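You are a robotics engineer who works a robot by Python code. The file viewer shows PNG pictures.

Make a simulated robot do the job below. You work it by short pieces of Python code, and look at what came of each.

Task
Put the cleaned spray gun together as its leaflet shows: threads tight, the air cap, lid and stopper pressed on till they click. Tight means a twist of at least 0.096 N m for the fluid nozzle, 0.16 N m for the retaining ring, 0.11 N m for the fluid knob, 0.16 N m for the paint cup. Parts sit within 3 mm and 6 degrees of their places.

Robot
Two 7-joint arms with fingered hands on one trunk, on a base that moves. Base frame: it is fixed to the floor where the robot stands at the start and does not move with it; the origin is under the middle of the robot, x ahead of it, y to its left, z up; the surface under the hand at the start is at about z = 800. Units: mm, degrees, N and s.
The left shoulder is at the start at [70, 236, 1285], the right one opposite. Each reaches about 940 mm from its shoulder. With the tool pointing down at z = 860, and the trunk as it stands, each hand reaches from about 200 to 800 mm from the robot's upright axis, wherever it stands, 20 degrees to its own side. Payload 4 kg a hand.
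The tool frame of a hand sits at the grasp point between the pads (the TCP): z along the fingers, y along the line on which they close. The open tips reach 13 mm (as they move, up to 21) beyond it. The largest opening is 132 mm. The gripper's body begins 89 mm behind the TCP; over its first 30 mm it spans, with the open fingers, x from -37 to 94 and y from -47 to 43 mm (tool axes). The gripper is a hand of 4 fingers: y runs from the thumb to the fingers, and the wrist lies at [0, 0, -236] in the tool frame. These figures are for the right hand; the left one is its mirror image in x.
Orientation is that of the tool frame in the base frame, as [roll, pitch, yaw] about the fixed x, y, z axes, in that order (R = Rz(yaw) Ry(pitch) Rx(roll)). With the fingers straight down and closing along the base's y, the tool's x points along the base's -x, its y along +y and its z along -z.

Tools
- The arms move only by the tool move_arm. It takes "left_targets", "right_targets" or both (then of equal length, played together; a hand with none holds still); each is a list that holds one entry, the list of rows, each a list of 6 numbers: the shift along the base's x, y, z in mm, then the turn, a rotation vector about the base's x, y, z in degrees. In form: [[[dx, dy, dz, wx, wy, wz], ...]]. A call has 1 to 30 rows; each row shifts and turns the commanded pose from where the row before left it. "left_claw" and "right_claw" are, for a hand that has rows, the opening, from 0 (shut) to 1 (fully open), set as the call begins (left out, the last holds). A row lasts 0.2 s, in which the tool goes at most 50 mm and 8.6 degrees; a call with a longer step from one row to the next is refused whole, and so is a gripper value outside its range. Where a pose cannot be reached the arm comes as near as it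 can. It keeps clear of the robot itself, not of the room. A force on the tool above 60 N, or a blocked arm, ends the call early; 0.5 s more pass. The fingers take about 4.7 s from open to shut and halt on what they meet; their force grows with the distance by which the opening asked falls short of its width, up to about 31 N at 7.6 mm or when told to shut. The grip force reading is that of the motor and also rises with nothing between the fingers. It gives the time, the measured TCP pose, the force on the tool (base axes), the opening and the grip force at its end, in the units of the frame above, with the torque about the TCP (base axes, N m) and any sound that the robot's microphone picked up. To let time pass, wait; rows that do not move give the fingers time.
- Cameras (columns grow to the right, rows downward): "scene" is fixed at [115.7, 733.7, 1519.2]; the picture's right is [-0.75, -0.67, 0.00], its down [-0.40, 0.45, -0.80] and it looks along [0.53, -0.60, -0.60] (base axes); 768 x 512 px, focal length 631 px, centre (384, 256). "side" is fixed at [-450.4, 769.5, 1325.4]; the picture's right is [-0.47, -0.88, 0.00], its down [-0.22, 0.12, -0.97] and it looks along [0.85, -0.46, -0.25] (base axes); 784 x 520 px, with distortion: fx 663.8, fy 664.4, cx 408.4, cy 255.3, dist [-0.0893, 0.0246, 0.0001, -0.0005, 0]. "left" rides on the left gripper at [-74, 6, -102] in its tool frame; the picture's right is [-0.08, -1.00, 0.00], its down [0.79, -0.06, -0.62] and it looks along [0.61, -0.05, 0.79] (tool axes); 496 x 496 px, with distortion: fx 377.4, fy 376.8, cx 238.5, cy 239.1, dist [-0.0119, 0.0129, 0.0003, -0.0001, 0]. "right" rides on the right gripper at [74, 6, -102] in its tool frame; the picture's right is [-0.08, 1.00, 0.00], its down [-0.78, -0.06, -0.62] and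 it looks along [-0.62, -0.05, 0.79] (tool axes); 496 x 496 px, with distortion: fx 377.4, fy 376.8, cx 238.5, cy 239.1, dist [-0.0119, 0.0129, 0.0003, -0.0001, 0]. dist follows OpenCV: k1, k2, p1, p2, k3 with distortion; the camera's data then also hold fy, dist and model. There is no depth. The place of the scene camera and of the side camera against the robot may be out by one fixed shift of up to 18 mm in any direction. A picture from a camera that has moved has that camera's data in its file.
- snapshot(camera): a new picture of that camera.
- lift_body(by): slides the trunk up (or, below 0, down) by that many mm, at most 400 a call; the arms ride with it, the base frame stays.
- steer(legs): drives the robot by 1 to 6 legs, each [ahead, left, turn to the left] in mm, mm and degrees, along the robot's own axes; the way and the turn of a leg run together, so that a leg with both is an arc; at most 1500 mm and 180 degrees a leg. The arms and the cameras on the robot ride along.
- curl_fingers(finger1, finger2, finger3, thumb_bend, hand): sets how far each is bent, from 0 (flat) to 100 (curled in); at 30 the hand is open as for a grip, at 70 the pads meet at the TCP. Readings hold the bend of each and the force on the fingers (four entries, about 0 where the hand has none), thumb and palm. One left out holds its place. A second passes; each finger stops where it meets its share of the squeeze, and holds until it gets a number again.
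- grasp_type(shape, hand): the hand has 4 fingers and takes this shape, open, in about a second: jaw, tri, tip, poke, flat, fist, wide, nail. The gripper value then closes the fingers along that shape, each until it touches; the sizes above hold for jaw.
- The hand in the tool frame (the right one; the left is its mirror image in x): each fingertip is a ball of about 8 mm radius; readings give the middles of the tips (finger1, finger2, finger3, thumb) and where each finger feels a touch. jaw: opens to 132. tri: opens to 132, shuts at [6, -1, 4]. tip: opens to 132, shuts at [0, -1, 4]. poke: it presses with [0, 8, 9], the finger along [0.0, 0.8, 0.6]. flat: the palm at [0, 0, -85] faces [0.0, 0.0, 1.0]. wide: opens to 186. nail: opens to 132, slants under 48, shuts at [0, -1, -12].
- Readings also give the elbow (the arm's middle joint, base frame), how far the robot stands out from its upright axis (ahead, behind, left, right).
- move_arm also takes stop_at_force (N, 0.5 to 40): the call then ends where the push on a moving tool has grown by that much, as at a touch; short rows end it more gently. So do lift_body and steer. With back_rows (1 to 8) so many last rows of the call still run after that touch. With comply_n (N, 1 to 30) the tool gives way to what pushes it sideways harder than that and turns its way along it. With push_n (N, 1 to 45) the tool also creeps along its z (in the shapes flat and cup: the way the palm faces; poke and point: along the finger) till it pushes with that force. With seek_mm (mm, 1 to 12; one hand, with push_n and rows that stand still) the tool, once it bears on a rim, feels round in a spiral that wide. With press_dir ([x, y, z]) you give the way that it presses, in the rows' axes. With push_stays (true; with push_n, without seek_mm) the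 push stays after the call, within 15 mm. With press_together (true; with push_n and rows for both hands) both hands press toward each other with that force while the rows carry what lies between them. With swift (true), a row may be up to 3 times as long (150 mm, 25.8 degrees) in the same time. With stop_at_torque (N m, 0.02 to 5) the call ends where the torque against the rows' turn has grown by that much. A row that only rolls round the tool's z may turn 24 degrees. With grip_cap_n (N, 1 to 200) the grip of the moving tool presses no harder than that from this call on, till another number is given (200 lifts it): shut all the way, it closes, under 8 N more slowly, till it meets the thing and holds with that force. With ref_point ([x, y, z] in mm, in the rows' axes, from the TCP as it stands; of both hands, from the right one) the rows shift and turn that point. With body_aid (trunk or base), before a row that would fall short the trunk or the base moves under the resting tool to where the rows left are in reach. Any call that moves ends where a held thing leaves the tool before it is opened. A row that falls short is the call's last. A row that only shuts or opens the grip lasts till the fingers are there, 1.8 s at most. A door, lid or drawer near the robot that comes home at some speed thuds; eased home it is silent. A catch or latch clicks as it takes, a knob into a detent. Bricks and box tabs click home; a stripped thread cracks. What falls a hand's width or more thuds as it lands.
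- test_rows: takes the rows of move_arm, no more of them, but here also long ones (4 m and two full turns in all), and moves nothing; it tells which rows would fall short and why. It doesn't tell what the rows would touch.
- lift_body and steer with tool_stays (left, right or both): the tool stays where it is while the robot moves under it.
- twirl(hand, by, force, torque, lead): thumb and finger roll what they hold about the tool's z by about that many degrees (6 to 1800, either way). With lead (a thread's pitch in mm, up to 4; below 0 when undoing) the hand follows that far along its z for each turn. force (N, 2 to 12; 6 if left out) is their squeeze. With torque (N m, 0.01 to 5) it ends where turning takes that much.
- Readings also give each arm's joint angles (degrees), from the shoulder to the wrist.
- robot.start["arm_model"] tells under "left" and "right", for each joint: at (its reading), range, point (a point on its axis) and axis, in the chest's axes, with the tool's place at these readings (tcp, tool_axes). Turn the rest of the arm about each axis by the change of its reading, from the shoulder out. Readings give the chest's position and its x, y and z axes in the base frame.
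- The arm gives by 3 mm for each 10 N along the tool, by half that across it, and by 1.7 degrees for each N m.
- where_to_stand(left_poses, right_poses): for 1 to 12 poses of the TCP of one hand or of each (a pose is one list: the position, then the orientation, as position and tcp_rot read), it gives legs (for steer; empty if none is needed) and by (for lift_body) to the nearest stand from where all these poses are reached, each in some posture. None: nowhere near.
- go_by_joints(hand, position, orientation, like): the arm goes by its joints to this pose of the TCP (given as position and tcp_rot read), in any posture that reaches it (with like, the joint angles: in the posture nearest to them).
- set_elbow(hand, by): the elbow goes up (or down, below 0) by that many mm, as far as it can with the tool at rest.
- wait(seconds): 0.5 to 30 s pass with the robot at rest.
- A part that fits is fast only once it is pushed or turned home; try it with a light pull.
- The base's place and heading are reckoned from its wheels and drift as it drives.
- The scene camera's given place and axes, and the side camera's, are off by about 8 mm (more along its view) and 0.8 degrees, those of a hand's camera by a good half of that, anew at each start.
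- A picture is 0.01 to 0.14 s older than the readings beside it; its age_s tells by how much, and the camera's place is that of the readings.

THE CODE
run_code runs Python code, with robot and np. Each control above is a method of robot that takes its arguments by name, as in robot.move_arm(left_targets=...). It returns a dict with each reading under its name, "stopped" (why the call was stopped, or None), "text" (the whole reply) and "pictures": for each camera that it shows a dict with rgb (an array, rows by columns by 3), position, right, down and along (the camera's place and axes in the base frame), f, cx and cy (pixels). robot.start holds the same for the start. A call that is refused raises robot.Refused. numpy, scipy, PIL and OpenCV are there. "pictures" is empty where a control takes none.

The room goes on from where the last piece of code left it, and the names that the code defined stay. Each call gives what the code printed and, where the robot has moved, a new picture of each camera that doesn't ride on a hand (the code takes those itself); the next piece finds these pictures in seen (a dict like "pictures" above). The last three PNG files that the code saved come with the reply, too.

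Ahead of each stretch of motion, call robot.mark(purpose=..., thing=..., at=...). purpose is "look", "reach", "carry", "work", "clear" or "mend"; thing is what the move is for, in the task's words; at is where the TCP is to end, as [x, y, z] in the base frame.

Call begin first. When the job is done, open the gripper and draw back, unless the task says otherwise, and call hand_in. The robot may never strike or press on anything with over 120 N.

Request:
begin()

```text
The code runs in /workdir/runs/start0.
t: 0.0
left_position: [391.5, 351.1, 1220.1]
left_tcp_rot: [-179.9, -0.1, 180.0]
left_contact_force: [-0.8, 0.5, -0.8]
left_ft_torque: [0.0, 0.01, 0.0]
left_gripper_width: 131.9
left_finger_force: 0.0
left_shape: jaw
left_bend: [30.0, 30.0, 30.0, 30.0]
left_finger forces: [0.1, 0.1, 0.0, 0.1, 0.1, 0.1]
left_fingertips: [[-23.4, 74.1, 5.1], [0.0, 73.7, 5.3], [23.2, 74.2, 4.7], [0.2, -75.6, 3.6]]
left_joint angles: [-0.6, 139.5, 18.5, 122.5, -68.5, 48.2, -128.9]
left_elbow: [100.0, 454.7, 1555.6]
right_position: [560.5, 1.5, 1231.4]
right_tcp_rot: [-179.9, 0.0, 179.9]
right_contact_force: [-0.2, -0.2, -0.1]
right_ft_torque: [-0.02, 0.01, 0.0]
right_gripper_width: 131.7
right_finger_force: 0.0
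right_shape: jaw
right_bend: [30.0, 30.0, 30.0, 30.0]
right_finger forces: [0.0, 0.0, 0.0, 0.0, 0.0, 0.0]
right_fingertips: [[22.6, 73.3, 5.2], [0.0, 73.8, 5.6], [-22.6, 73.9, 4.7], [0.2, -74.7, 4.3]]
right_joint angles: [133.7, -2.0, -117.8, 67.6, -83.7, 50.7, 61.3]
right_elbow: [332.1, -195.3, 1514.1]
trunk travel left (down, up): [-765.0, 175.0]
robot x, y, heading: [0.7, 2.7, 0.1]
stands out: [614.0, 288.0, 539.0, 300.0]
chest position: [4.0, 1.7, 1287.2]
chest axes: [[1.0, 0.0, -0.003], [0.0, 1.0, -0.0015], [0.003, 0.0015, 1.0]]
at 0 s; pictures: scene, side
```

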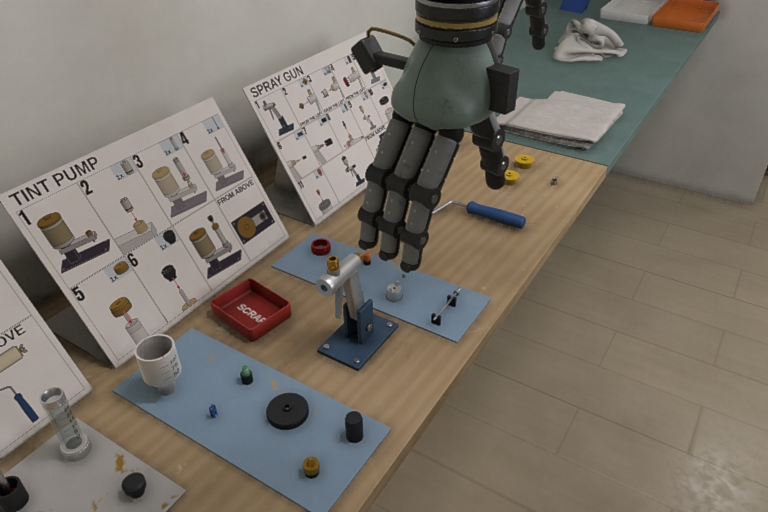

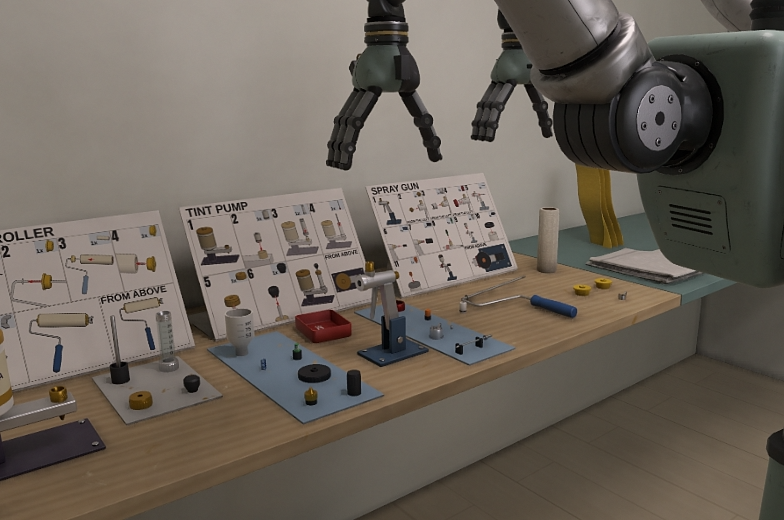

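```python
from PIL import Image
import cv2, json
print(robot.start.keys())
P={}
for c in ['scene','side','left','right']:
    r=robot.snapshot(camera=c)
    p=r['pictures'][c]; P[c]=p
    print(c,{k:v for k,v in p.items() if k!='rgb'})
    Image.fromarray(p['rgb']).save(f'{c}0.png')
print(robot.start['arm_model'])
print([m for m in dir(robot) if not m.startswith('_')])
```

```text
dict_keys(['stopped', 'text', 't', 'left_position', 'left_tcp_rot', 'left_contact_force', 'left_ft_torque', 'left_gripper_width', 'left_finger_force', 'left_shape', 'left_bend', 'left_finger forces', 'left_fingertips', 'left_joint angles', 'left_elbow', 'right_position', 'right_tcp_rot', 'right_contact_force', 'right_ft_torque', 'right_gripper_width', 'right_finger_force', 'right_shape', 'right_bend', 'right_finger forces', 'right_fingertips', 'right_joint angles', 'right_elbow', 'trunk travel left (down, up)', 'robot x, y, heading', 'stands out', 'chest position', 'chest axes', 'pictures', 'arm_model'])
scene {'position': array([ 115.7,  733.7, 1519.2]), 'right': array([-0.7452, -0.6669,  0.    ]), 'down': array([-0.3983,  0.445 , -0.8021]), 'along': array([ 0.5349, -0.5977, -0.5972]), 'f': 630.7, 'cx': 384.0, 'cy': 256.0, 'age_s': 0.015}
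side {'position': array([-450.4,  769.5, 1325.4]), 'right': array([-0.4741, -0.8804,  0.    ]), 'down': array([-0.2222,  0.1197, -0.9676]), 'along': array([ 0.8519, -0.4588, -0.2524]), 'f': 663.8, 'cx': 408.4, 'cy': 255.3, 'fy': 664.4, 'dist': array([-0.0893,  0.0246,  0.0001, -0.0005,  0.    ]), 'model': 'radial', 'age_s': 0.044}
left {'position': array([ 466.4,  357.8, 1323. ]), 'right': array([ 0.0763, -0.9971,  0.0017]), 'down': array([-0.7845, -0.059 ,  0.6173]), 'along': array([-0.6154, -0.0484, -0.7867]), 'f': 377.4, 'cx': 238.5, 'cy': 239.1, 'fy': 376.8, 'dist': array([-0.0119,  0.0129,  0.0003, -0.0001,  0.    ]), 'model': 'radial', 'age_s': 0.032}
right {'position': array([ 485.2,    6.6, 1332.3]), 'right': array([ 0.0791,  0.9969, -0.0022]), 'down': array([ 0.7866, -0.0612,  0.6144]), 'along': array([ 0.6124, -0.0503, -0.7889]), 'f': 377.4, 'cx': 238.5, 'cy': 239.1, 'fy': 376.8, 'dist': array([-0.0119,  0.0129,  0.0003, -0.0001,  0.    ]), 'model': 'radial', 'age_s': 0.035}
{'left': {'at': [-0.58, 139.49, 18.45, 122.51, -68.48, 48.17, -128.89], 'range': [[-66.0, 170.0], [-23.0, 147.0], [-147.0, 147.0], [2.0, 144.0], [-84.0, 84.0], [-115.0, 115.0], [-172.0, 172.0]], 'point': [[66.2, 160.4, 0.7], [66.2, 233.6, 0.8], [66.8, 301.2, 80.1], [97.9, 451.3, 271.4], [337.7, 309.9, 227.2], [383.5, 346.7, 175.2], [383.8, 346.8, 120.2]], 'axis': [[0.0, -1.0, -0.0015], [1.0, 0.0, -0.0072], [-0.0055, -0.6485, -0.7612], [0.3121, 0.722, -0.6174], [-0.5153, -0.4174, -0.7485], [-0.628, 0.7782, -0.0016], [-0.005, -0.002, 1.0]], 'slides': [False, False, False, False, False, False, False], 'tcp': [384.7, 347.2, -61.2], 'tool_axes': [[-1.0, -0.0003, -0.005], [-0.0003, 1.0, 0.002], [0.005, 0.002, -1.0]]}, 'right': {'at': [133.66, -2.03, -117.76, 67.6, -83.67, 50.66, 61.35], 'range':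 [[-66.0, 170.0], [-23.0, 147.0], [-147.0, 147.0], [2.0, 144.0], [-84.0, 84.0], [-115.0, 115.0], [-172.0, 172.0]], 'point': [[66.2, -164.1, 0.2], [66.2, -237.4, 0.1], [141.3, -233.8, 72.3], [326.0, -197.6, 229.3], [498.0, 25.7, 235.3], [551.5, -3.4, 185.8], [551.8, -3.3, 130.8]], 'axis': [[0.0, -1.0, -0.0015], [0.6925, 0.0011, -0.7214], [0.721, 0.0345, 0.6921], [-0.6247, 0.4645, 0.6277], [0.5523, -0.3054, 0.7757], [0.4798, 0.8774, 0.0038], [0.005, 0.0016, -1.0]], 'slides': [False, False, False, False, False, False, False], 'tcp': [552.7, -3.0, -50.6], 'tool_axes': [[-1.0, 0.0004, -0.005], [0.0004, 1.0, 0.0016], [0.005, 0.0016, -1.0]]}}
['Refused', 'start']
at 0 s; pictures: side0.png, left0.png, right0.png
```

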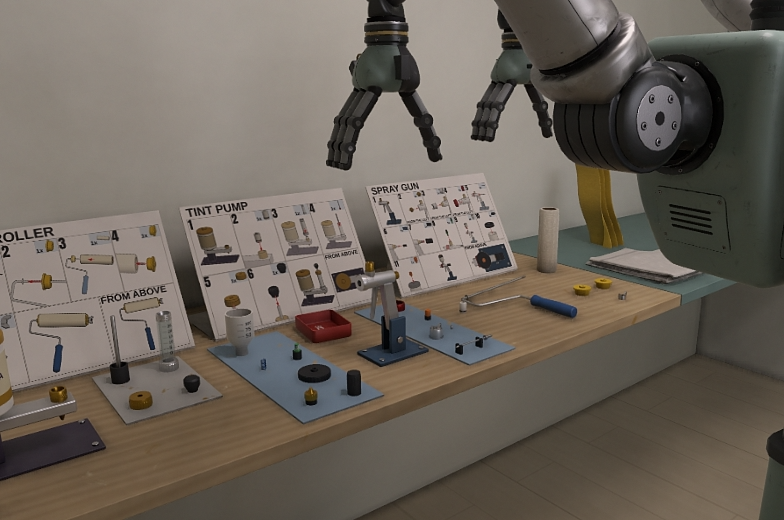

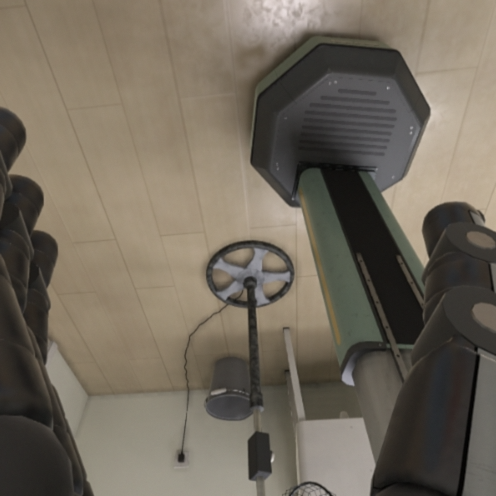

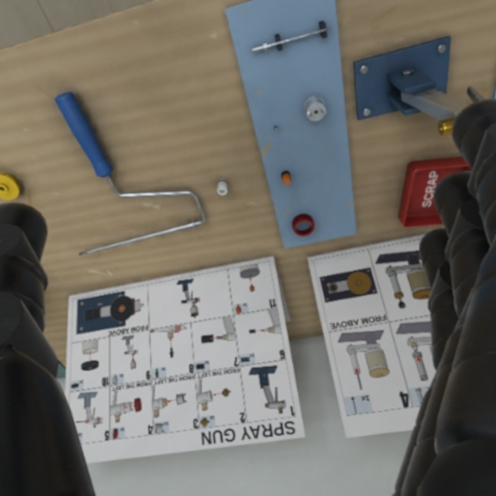

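```python
def crop(img,box,s,name,rot=0):
    im=Image.fromarray(img).crop(box)
    im=im.resize((int(im.width*s),int(im.height*s)),Image.LANCZOS)
    if rot: im=im.rotate(rot,expand=True)
    im.save(name)
def avg(c,n=6):
    ims=[]
    for i in range(n):
        p=robot.snapshot(camera=c)['pictures'][c]; ims.append(p['rgb'].astype(float))
    p=dict(p); p['rgb']=np.clip(np.mean(ims,0),0,255).astype(np.uint8); return p
P0={c:avg(c) for c in ['scene','side','right']}
crop(P0['right']['rgb'],(55,245,315,475),5,'a.png',180)
crop(P0['scene']['rgb'],(100,220,500,512),3.5,'b.png')
crop(P0['side']['rgb'],(195,240,525,430),4.5,'c.png')
```

```text
at 0 s; pictures: a.png, b.png, c.png
```

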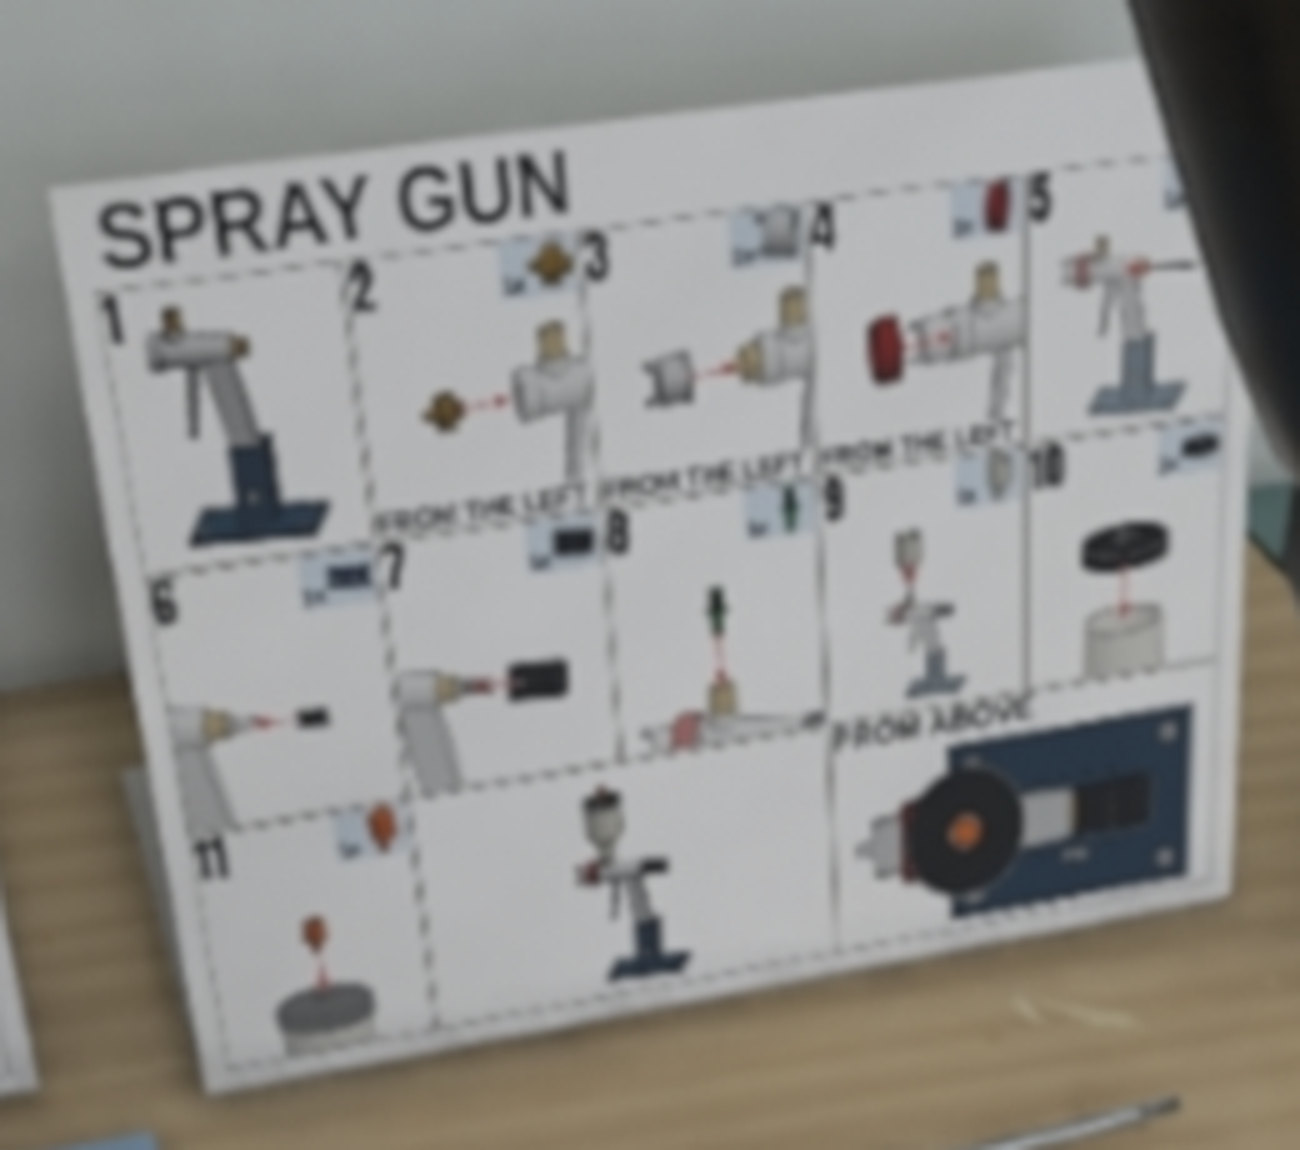

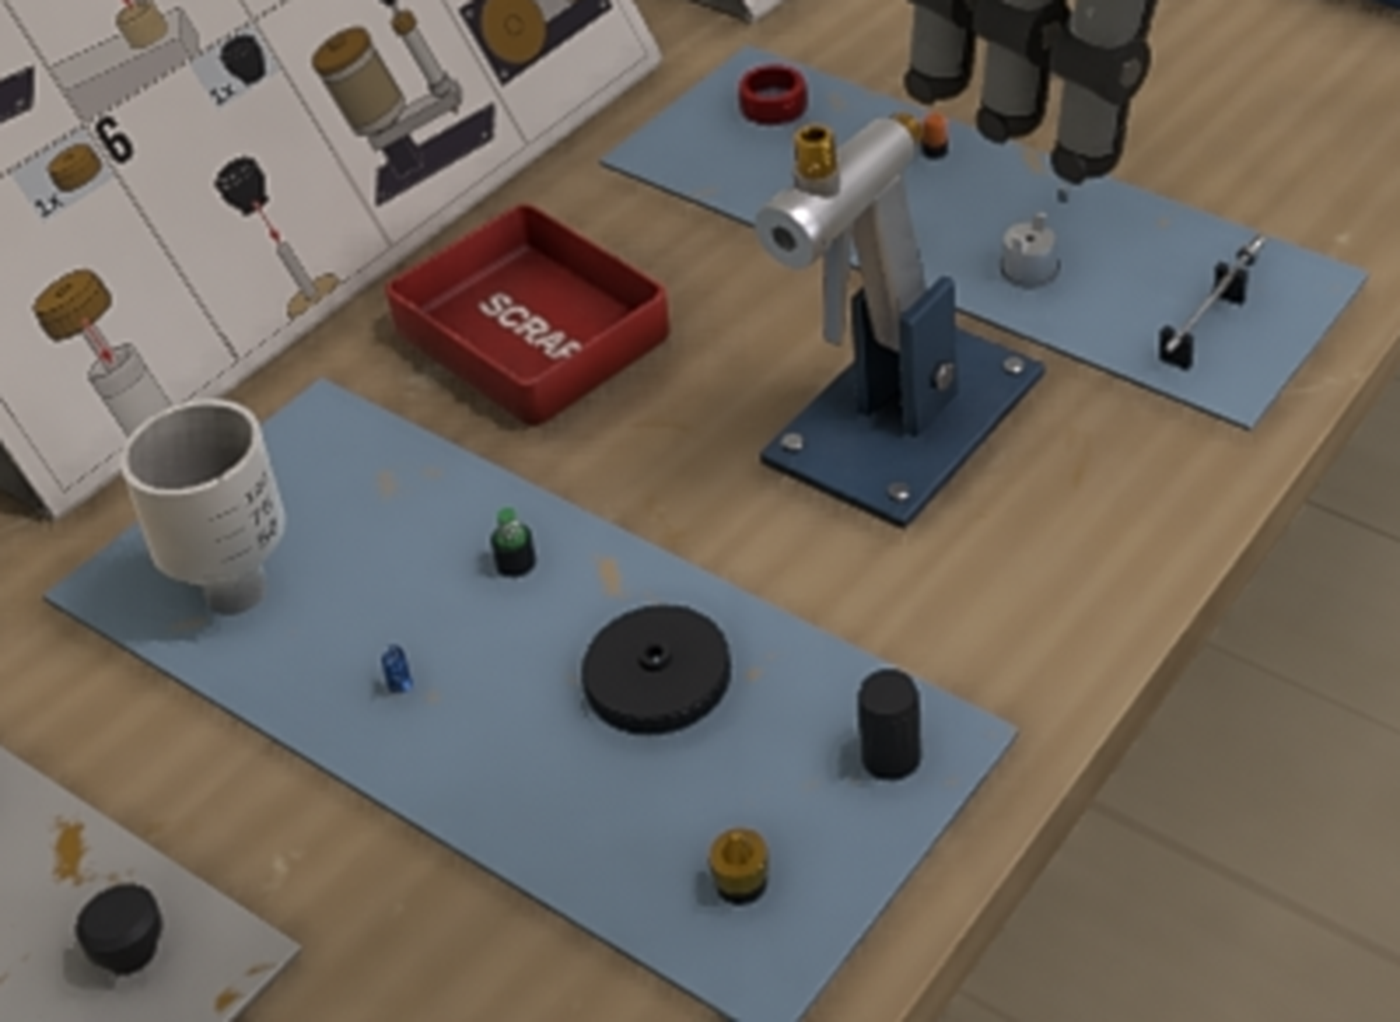

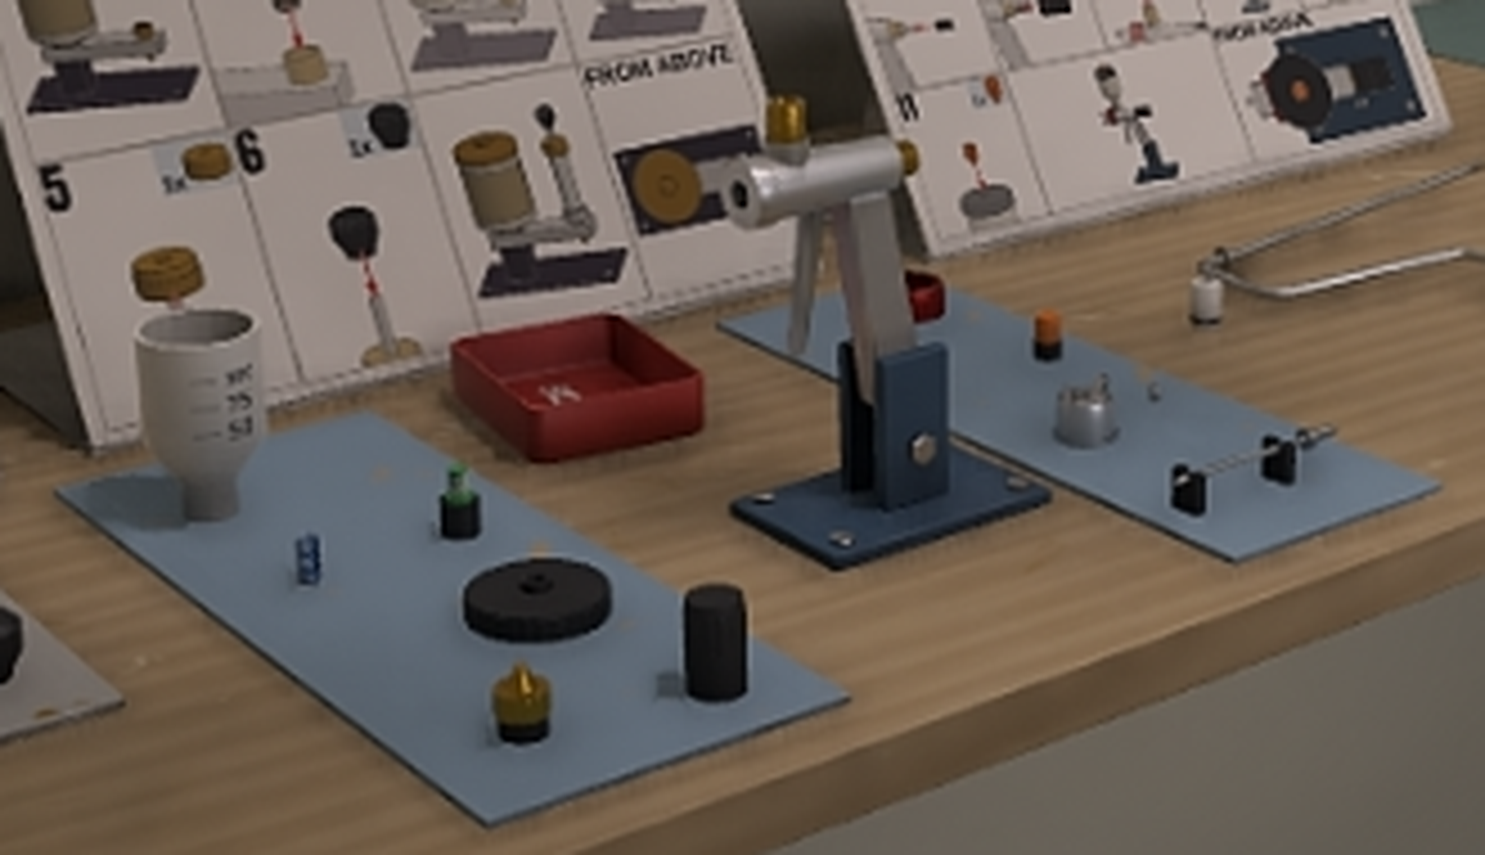

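```python
from scipy.spatial.transform import Rotation as Rot
from scipy.optimize import least_squares
from PIL import ImageDraw
np.set_printoptions(precision=2,suppress=True,linewidth=160)
def KD(p):
    K=np.array([[p['f'],0,p['cx']],[0,p.get('fy',p['f']),p['cy']],[0,0,1.]])
    D=np.array(p.get('dist',np.zeros(5)),float)
    return K,D
def Rc(p):
    R=np.array([p['right'],p['down'],p['along']],float)
    u,s,vt=np.linalg.svd(R); return u@vt
def ray(p,uv):
    K,D=KD(p)
    x=cv2.undistortPoints(np.array([[uv]],float),K,D)[0,0]
    d=Rc(p).T@np.array([x[0],x[1],1]); return np.array(p['position'],float),d/np.linalg.norm(d)
def proj(p,X):
    K,D=KD(p); X=np.atleast_2d(np.array(X,float))
    Xc=(X-p['position'])@Rc(p).T
    uv,_=cv2.projectPoints(Xc.reshape(-1,1,3),np.zeros(3),np.zeros(3),K,D)
    return uv.reshape(-1,2)
def onz(p,uv,z):
    o,d=ray(p,uv); return o+d*(z-o[2])/d[2]
def tri(obs):
    A=np.zeros((3,3));b=np.zeros(3)
    for p,uv in obs:
        o,d=ray(p,uv); M=np.eye(3)-np.outer(d,d); A+=M;b+=M@o
    X=np.linalg.solve(A,b)
    return X,[np.round(proj(p,X)[0]-uv,1) for p,uv in obs]
def zoom(p,box,s,name=None,step=10,pts=None,lines=None,gamma=1.0):
    img=p['rgb'] if isinstance(p,dict) else p
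    if gamma!=1: img=(255*(img/255.)**gamma).astype(np.uint8)
    box=[int(b) for b in box]
    im=Image.fromarray(img).crop(box); im=im.resize((int(im.width*s),int(im.height*s)),Image.BICUBIC)
    d=ImageDraw.Draw(im)
    f=lambda u,v:((u-box[0]+.5)*s,(v-box[1]+.5)*s)
    for u in range((box[0]//step+1)*step,box[2],step):
        x,_=f(u,0); d.line([(x,0),(x,8)],fill=(255,255,0)); d.text((x+2,8),str(u),fill=(255,255,0))
        for v in range((box[1]//step+1)*step,box[3],step):
            x,y=f(u,v); d.point([(x,y),(x+1,y),(x,y+1),(x-1,y),(x,y-1)],fill=(255,255,0))
    for v in range((box[1]//step+1)*step,box[3],step):
        _,y=f(0,v); d.line([(0,y),(8,y)],fill=(255,255,0)); d.text((10,y-5),str(v),fill=(255,255,0))
    if pts is not None:
        for u,v in pts:
            x,y=f(u,v); d.line([(x-5,y),(x+5,y)],fill=(255,0,255)); d.line([(x,y-5),(x,y+5)],fill=(255,0,255))
    if lines is not None:
        for L in lines: d.line([f(u,v) for u,v in L],fill=(0,255,0))
    if name: im.save(name)
    return im
zoom(P0['right'],(215,0,496,260),5,'a.png')
zoom(P0['scene'],(260,220,500,380),6,'b.png')
zoom(P0['side'],(340,250,525,375),8,'c.png')
```

```text
at 0 s; pictures: a.png, b.png, c.png
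```

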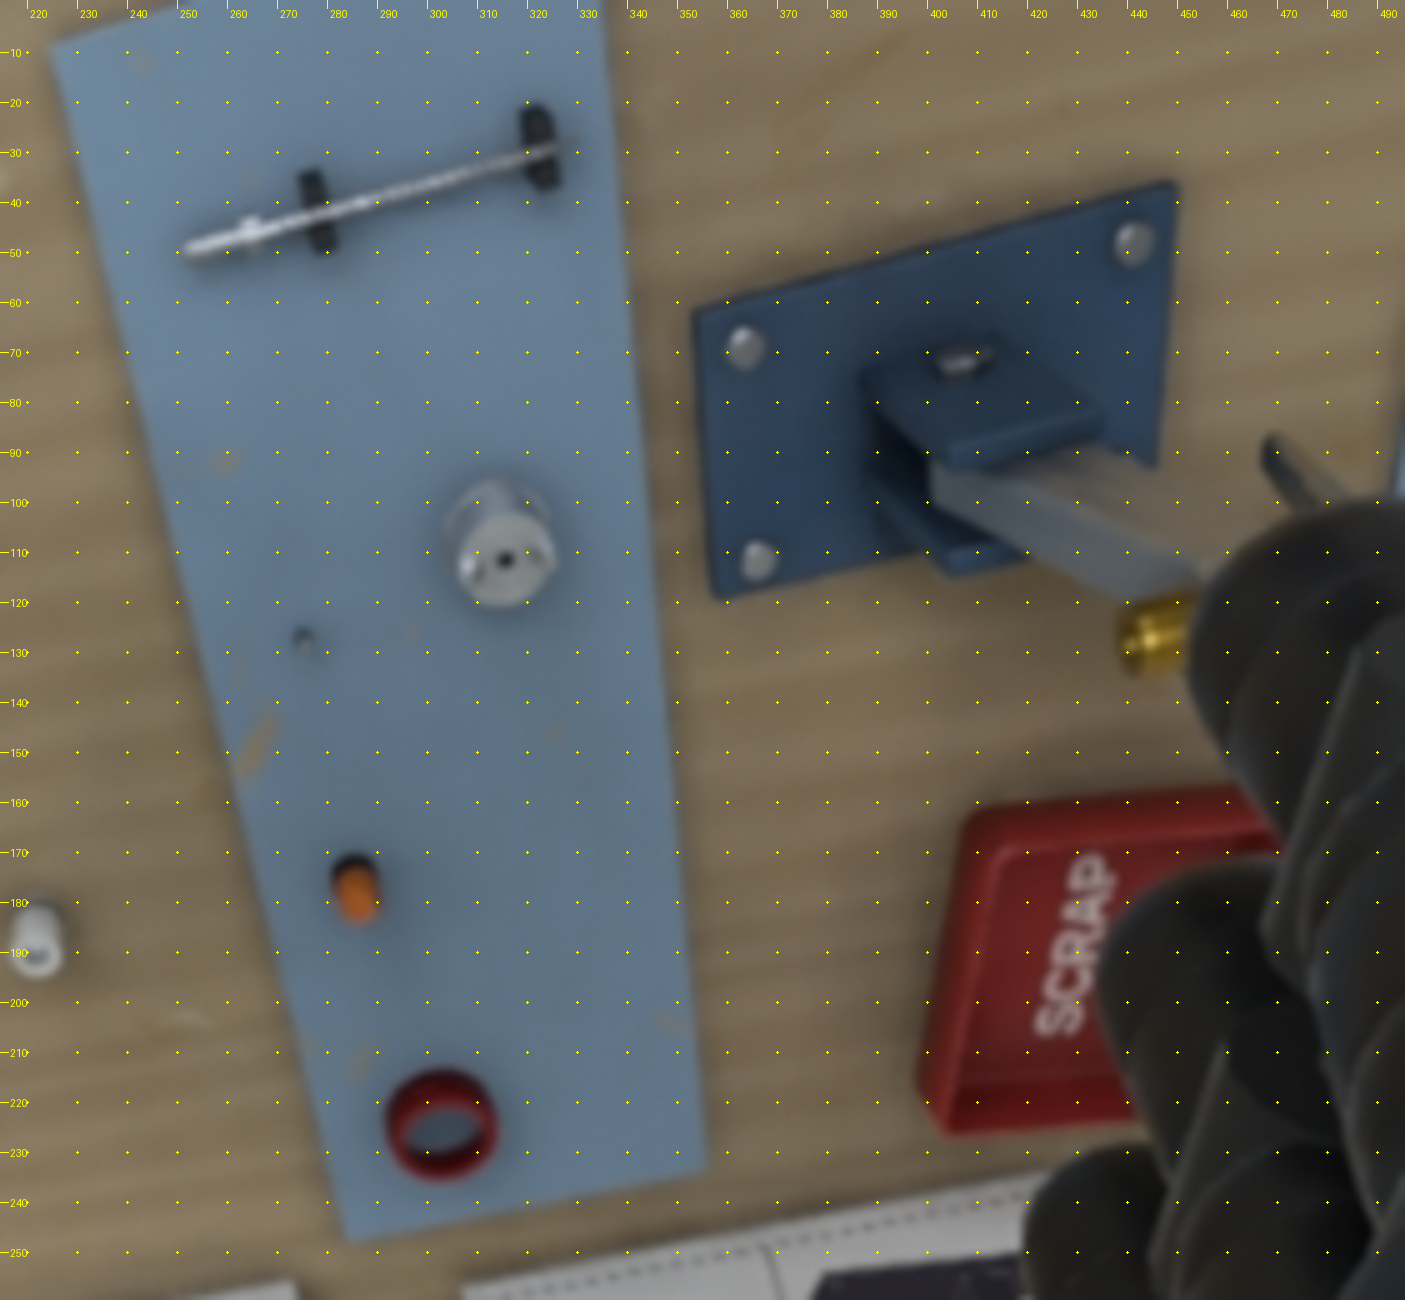

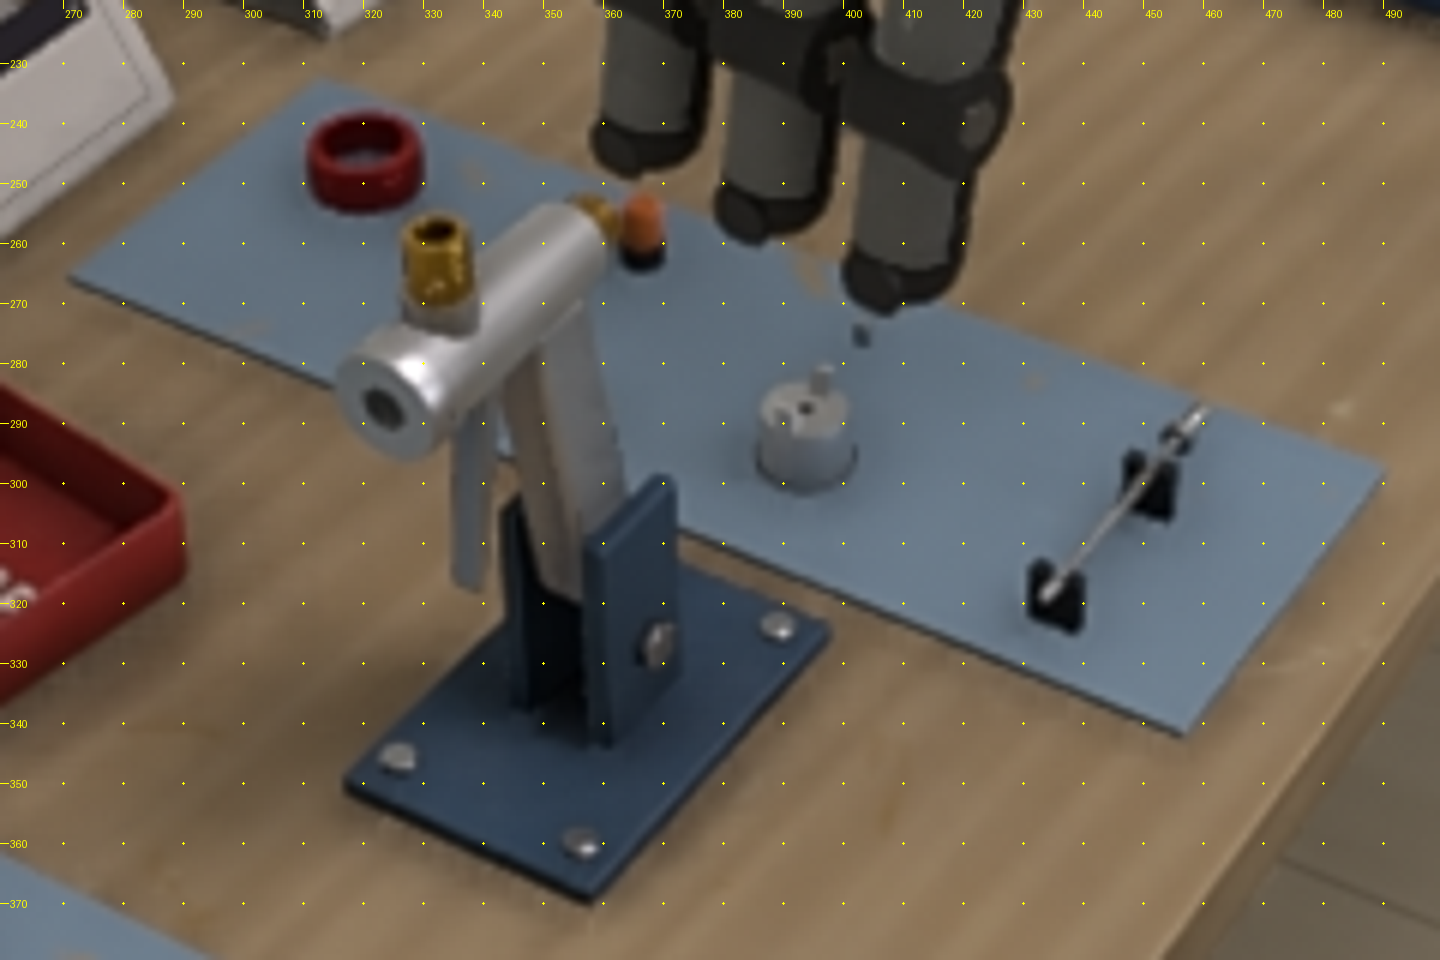

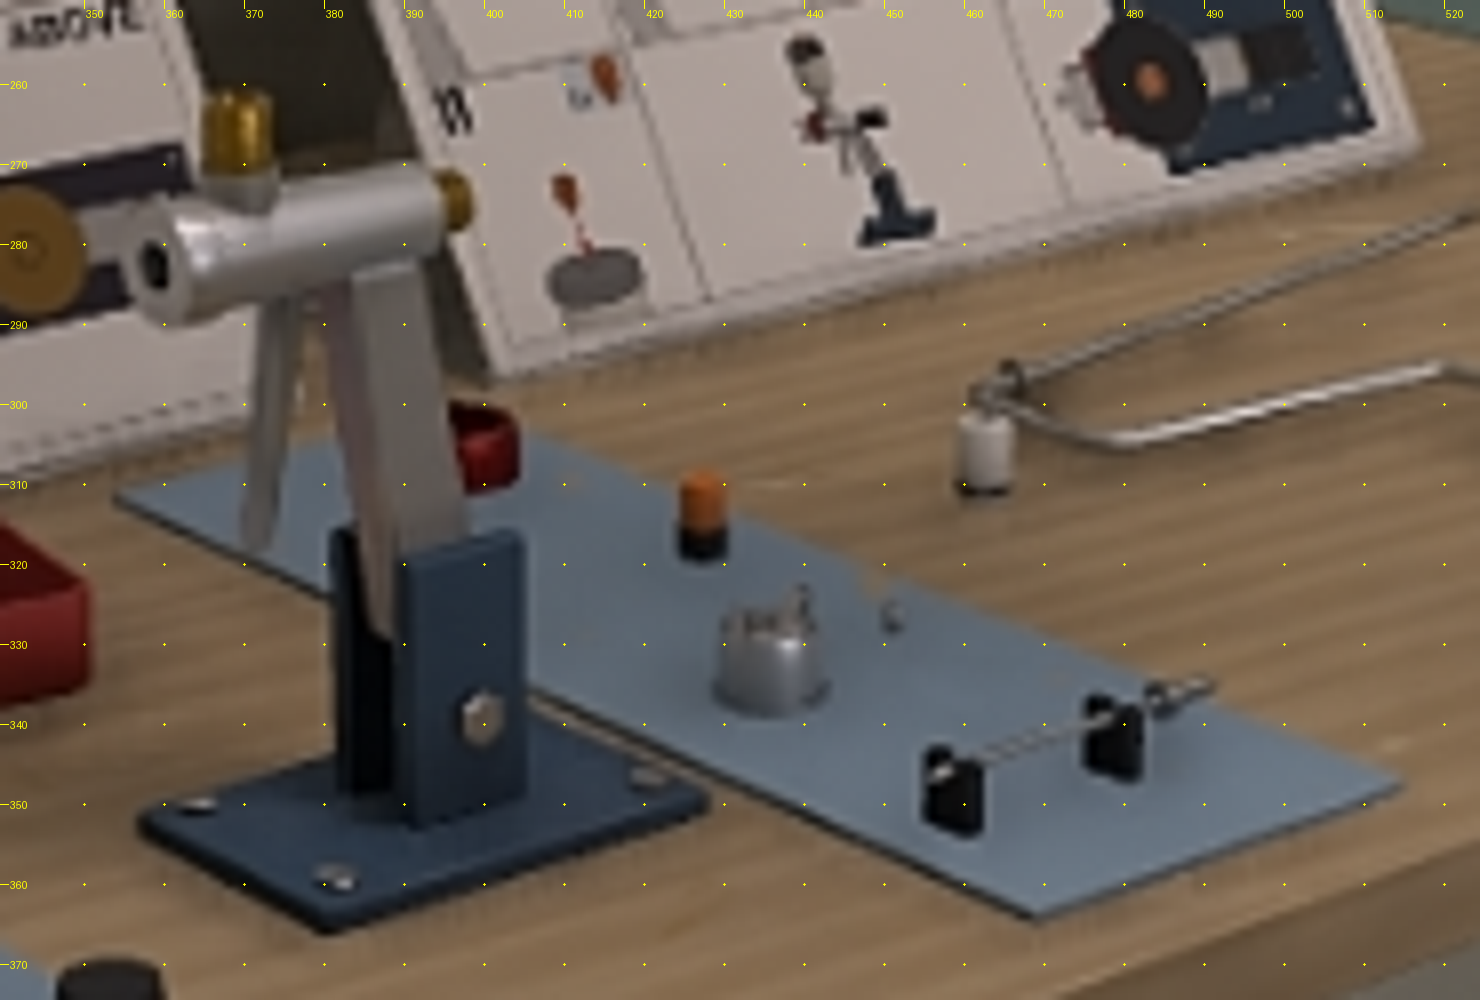

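```python
zoom(P0['scene'],(100,315,400,512),5,'a.png')
zoom(P0['side'],(200,300,390,430),8,'b.png')
zoom(P0['side'],(315,0,565,180),6,'c.png')
```

```text
at 0 s; pictures: a.png, b.png, c.png
```

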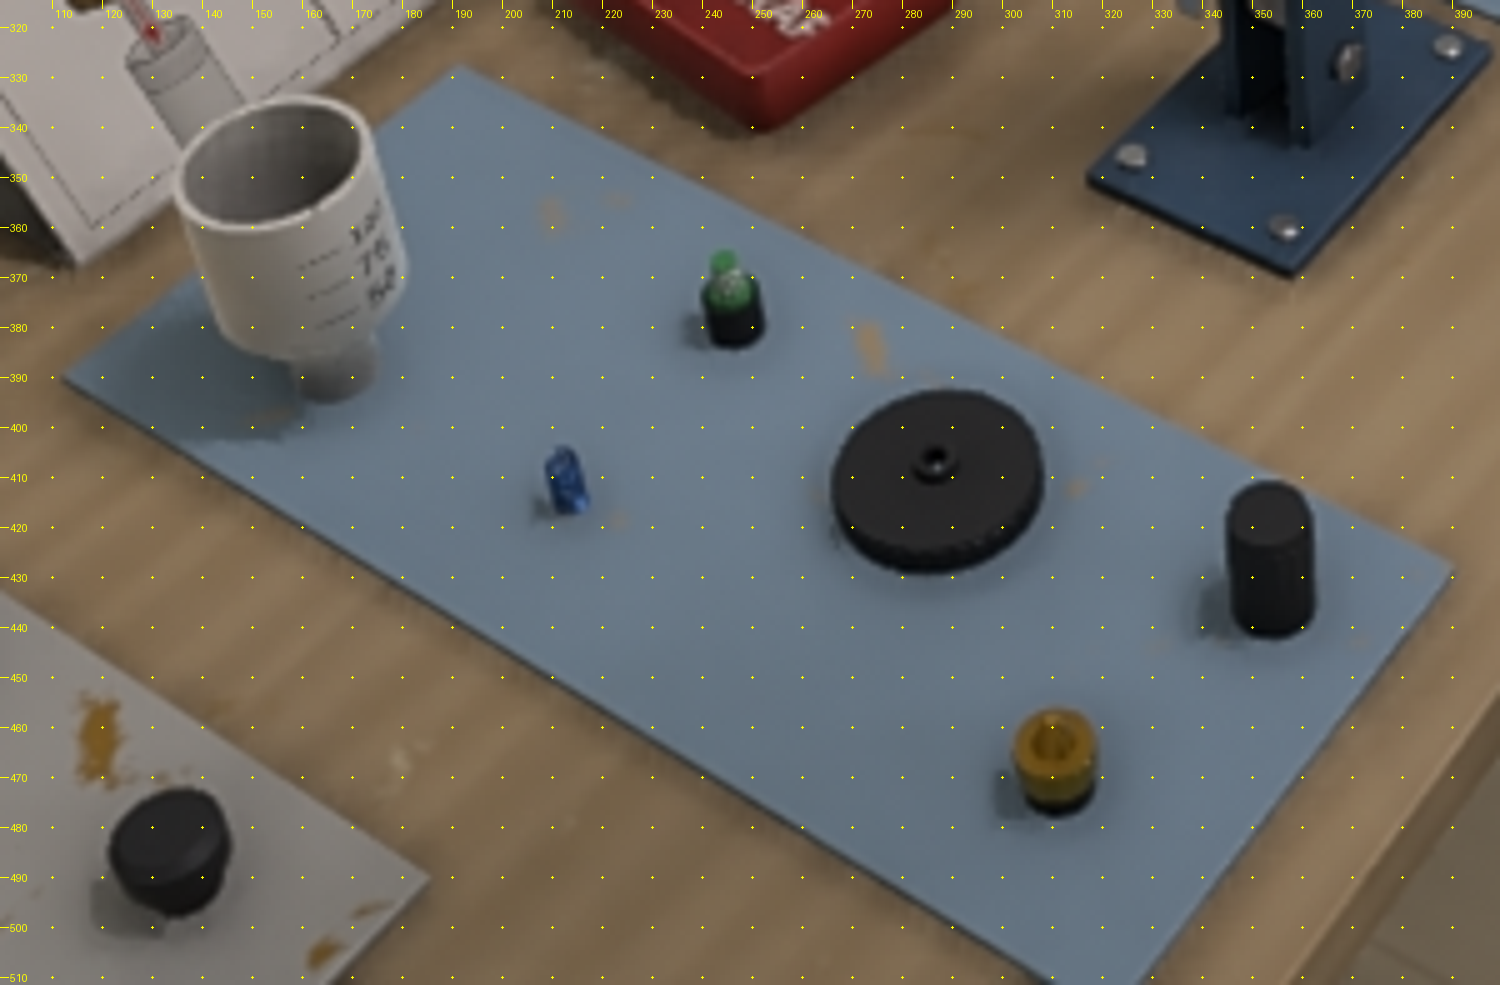

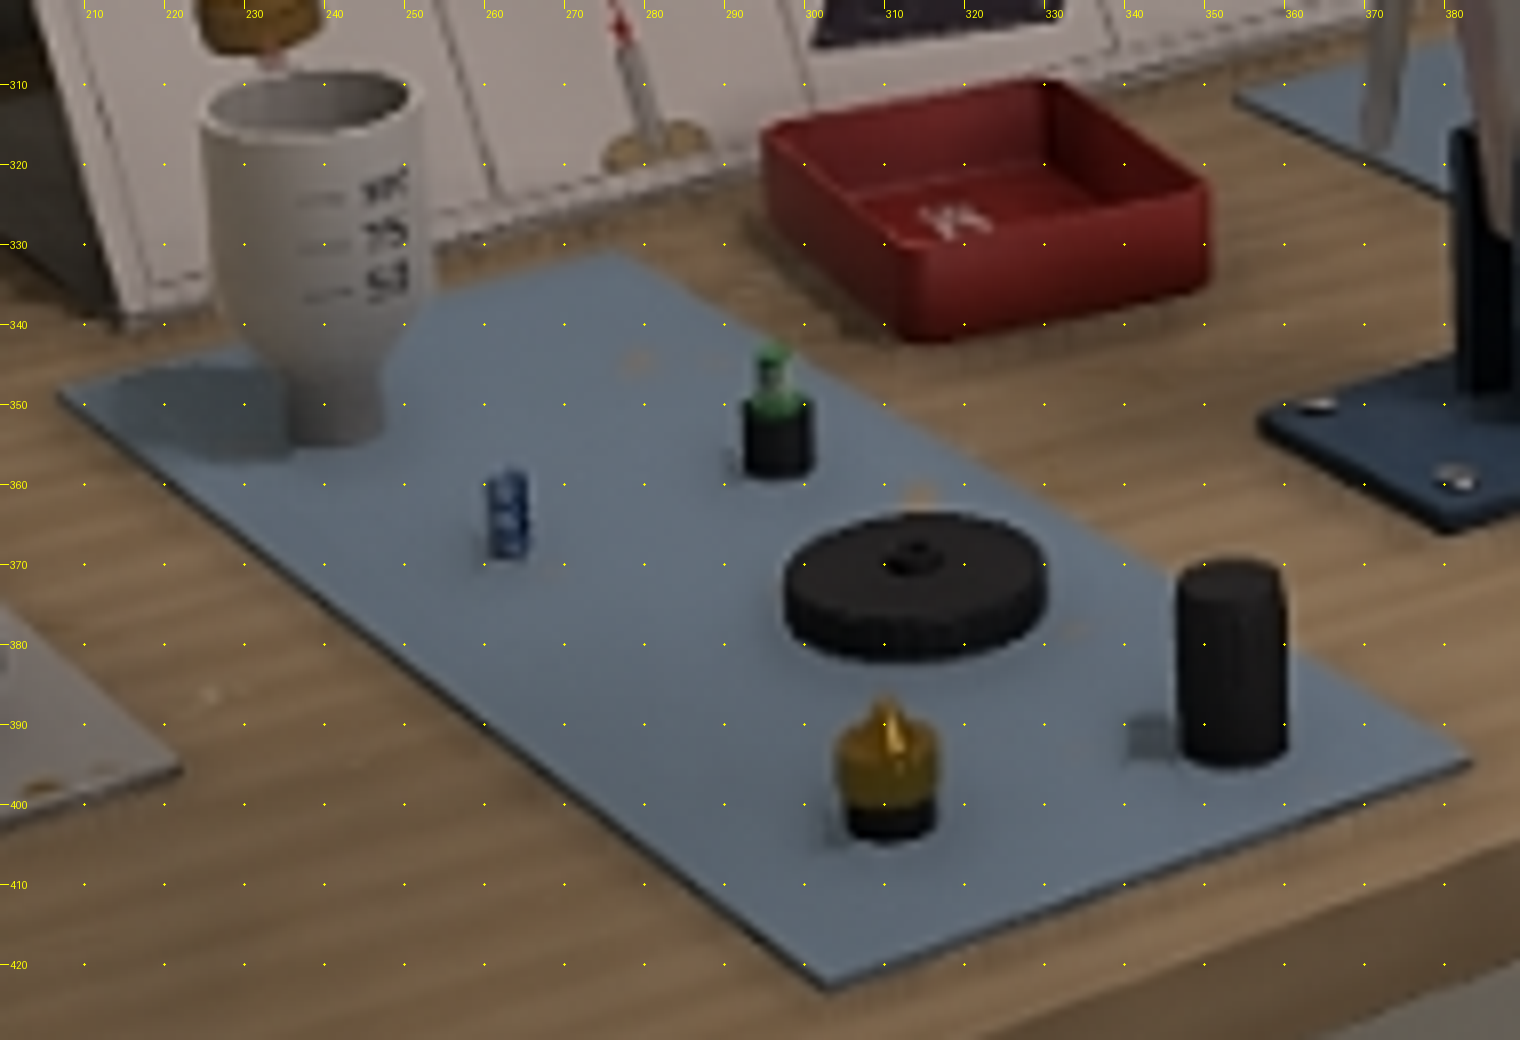

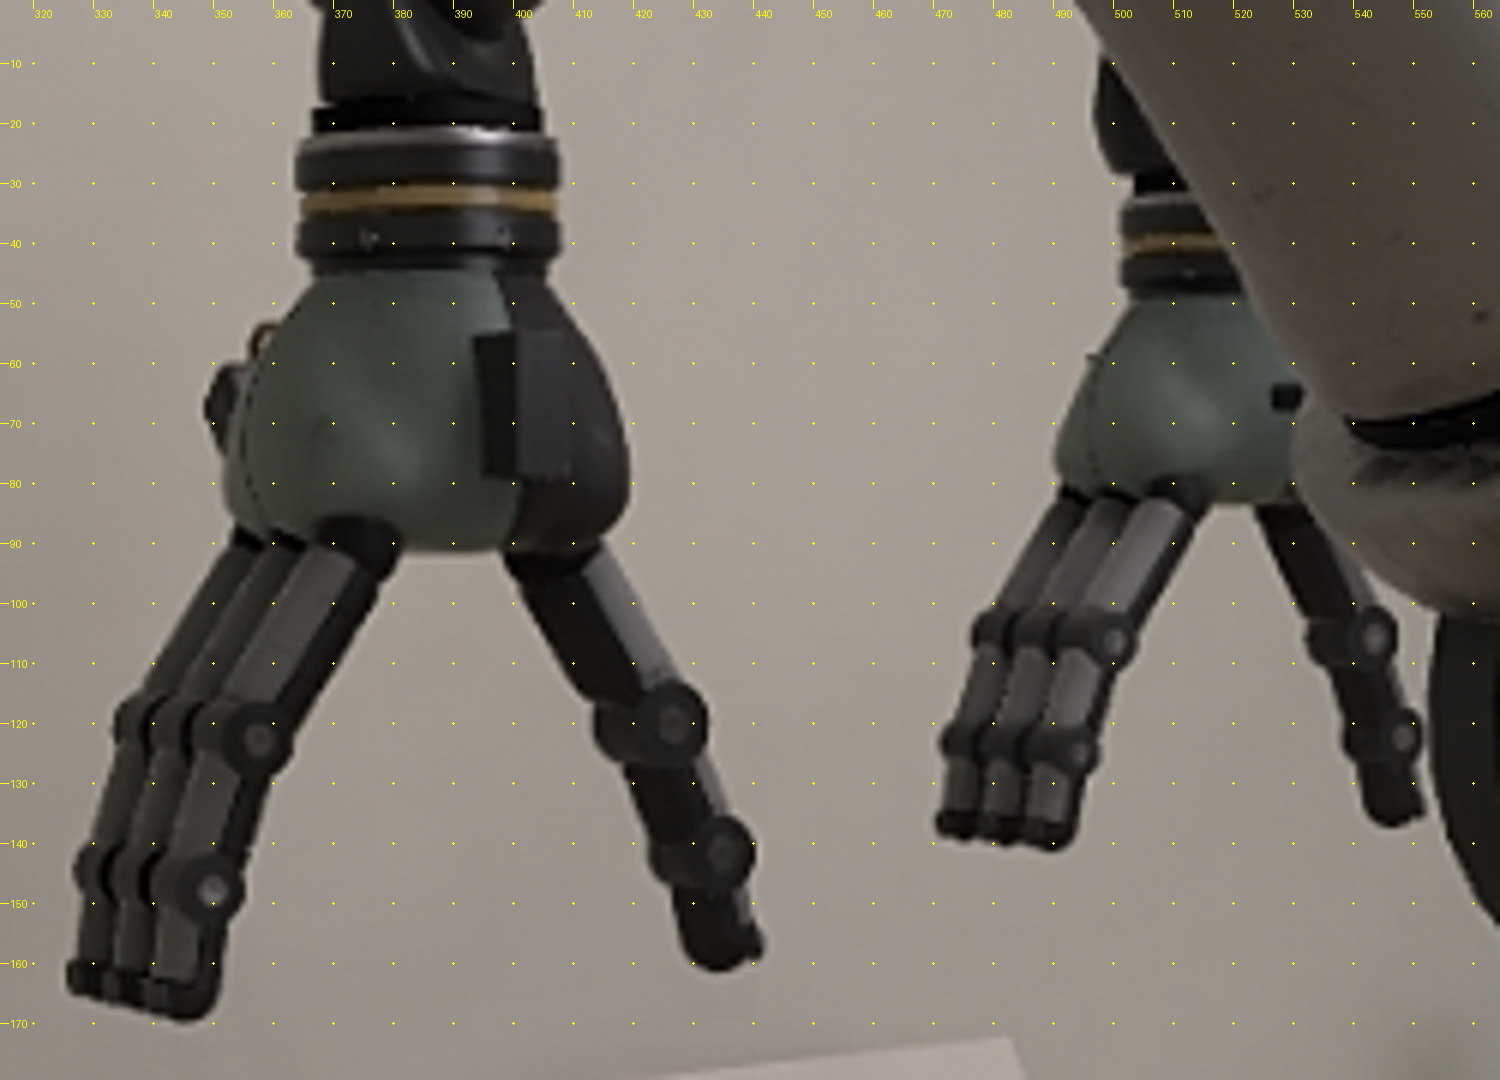

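```python
OBS={
'rm_fr':{'right':(283.5,248.5),'scene':(313.2,232.3)},
'rm_fl':{'right':(356.1,233.1),'scene':(270.8,265.7),'side':(353.6,311.4)},
'rm_nr':{'right':(224.5,7.9),'scene':(490.7,297.5),'side':(515.1,347.4)},
'rm_nl':{'scene':(456.8,342),'side':(469.3,363.9)},
's_nr':{'right':(363.5,68.9),'scene':(389.2,323.8),'side':(420.8,346.4)},
's_nl':{'right':(441.1,48.1),'scene':(356.3,360),'side':(381.4,359.1)},
's_fl':{'scene':(325.8,345.7),'side':(363.9,349.8)},
'cap':{'right':(315.7,111.5),'scene':(393.8,287.5),'side':(435.8,327)},
'stopper':{'right':(286.5,181.1),'scene':(366.7,253.7),'side':(427.4,309.1)},
'needle_r':{'right':(251.7,49.3),'scene':(460,287.5),'side':(491.4,334.9)},
'ring':{'right':(303.1,227.1),'scene':(320.3,243.7)},
'bolt':{'right':(406.9,71.1),'scene':(369.5,327),'side':(400,339.3)},
'front':{'scene':(323.3,287.5),'side':(358.6,282.8)},
'inlet':{'scene':(332.3,257.8),'side':(369.1,261.6)},
'lm_fr':{'scene':(191.1,327.3),'side':(276,330.6)},
'lm_fl':{'scene':(111.9,389.9),'side':(206.4,348.6)},
'lm_nr':{'scene':(390.5,427.9),'side':(383.8,394.5)},
'lid':{'scene':(286.7,406.3),'side':(313.9,368.3)},
'knob':{'scene':(353.3,417.1),'side':(353.3,372)},
'nozzle':{'scene':(309.9,458.1),'side':(310.3,386.9)},
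'spring':{'scene':(211.9,406.1),'side':(262.9,359.1)},
'filter':{'scene':(244.3,366.3),'side':(296,342.9)},
'cup':{'scene':(153.7,347.3),'side':(238.3,312.4)},
'gm':{'scene':(185.7,489.9),'side':(222.4,395.3)},
}
def Rrpy(a): return Rot.from_euler('xyz',a,degrees=True).as_matrix()
S=robot.start
def tipw(r,h,i): return np.array(r[h+'_position'])+Rrpy(r[h+'_tcp_rot'])@np.array(r[h+'_fingertips'][i])
KNOWN=[('side',tipw(S,'left',3),(434.2,156.5)),('side',tipw(S,'left',2),(345.7,164.8)),('side',tipw(S,'right',3),(546.2,133.3)),('side',tipw(S,'right',0),(489.8,137.5))]
def adj(p,d):
    q=dict(p); R=Rc(p)@Rot.from_rotvec(np.radians(d[3:6])).as_matrix().T
    q['right'],q['down'],q['along']=R; q['position']=np.array(p['position'])+d[:3]; return q
names=list(OBS); cams=['scene','side','right']
X0=np.array([tri([(P0[c],uv) for c,uv in OBS[n].items()])[0] for n in names])
def res(x):
    C={c:adj(P0[c],x[6*i:6*i+6]) for i,c in enumerate(cams)}
    X=x[19:].reshape(-1,3); r=[]
    for n,Xi in zip(names,X):
        for c,uv in OBS[n].items(): r+=list((proj(C[c],Xi)[0]-uv)/0.5)
        if n[:3] in('rm_','lm_'): r.append((Xi[2]-x[18])/0.3)
    for c,Xi,uv in KNOWN: r+=list((proj(C[c],Xi)[0]-uv)/1.0)
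    for i,c in enumerate(cams):
        r+=list(x[6*i:6*i+3]/(3 if c=='right' else 12))+list(x[6*i+3:6*i+6]/(0.35 if c=='right' else .6))
    return np.array(r)
sol=least_squares(res,np.r_[np.zeros(18),800,X0.ravel()])
print(sol.cost,sol.x[:18].reshape(3,6),sol.x[18])
PT=dict(zip(names,sol.x[19:].reshape(-1,3)))
for n in names: print(n,PT[n])
CAL={c:sol.x[6*i:6*i+6] for i,c in enumerate(cams)}
C0={c:adj(P0[c],CAL[c]) for c in cams}
zoom(C0['scene'],(340,0,580,290),4,'a.png',pts=proj(C0['scene'],[tipw(S,h,i) for h in('left','right') for i in range(4)]))
zoom(C0['scene'],(235,25,405,230),6,'b.png',step=1000)
zoom(C0['side'],(360,168,520,300),9,'c.png',step=1000)
```

```text
7.525660845196182 [[-5.16  1.46 -3.43 -0.04 -0.5   0.63]
 [ 6.45  1.44 -3.52  0.17 -0.03 -0.15]
 [ 2.2   2.4   0.14  0.45 -0.18  0.08]] 804.365794505554
rm_fr [927.85  59.56 804.37]
rm_fl [903.74 187.67 804.34]
rm_nr [545.88  -9.35 804.42]
rm_nl [523.17 117.29 804.37]
s_nr [626.91 164.19 811.96]
s_nl [609.88 259.17 811.32]
s_fl [667.31 269.61 811.67]
cap [672.71 102.1  826.43]
stopper [775.72  62.62 827.5 ]
needle_r [590.37  20.27 821.58]
ring [871.    91.35 819.73]
bolt [626.95 210.87 836.61]
front [635.08 292.08 961.49]
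inlet [638.85 268.29 998.03]
lm_fr [870.14 384.83 804.37]
lm_fl [840.74 541.15 804.34]
lm_nr [488.24 315.36 804.35]
lid [613.3  394.82 820.21]
knob [515.59 359.18 844.64]
nozzle [516.83 436.85 834.16]
spring [688.32 467.21 824.42]
filter [704.93 395.99 837.1 ]
cup [782.95 484.98 889.67]
gm [616.28 561.73 804.04]
at 0 s; pictures: a.png, b.png, c.png
```

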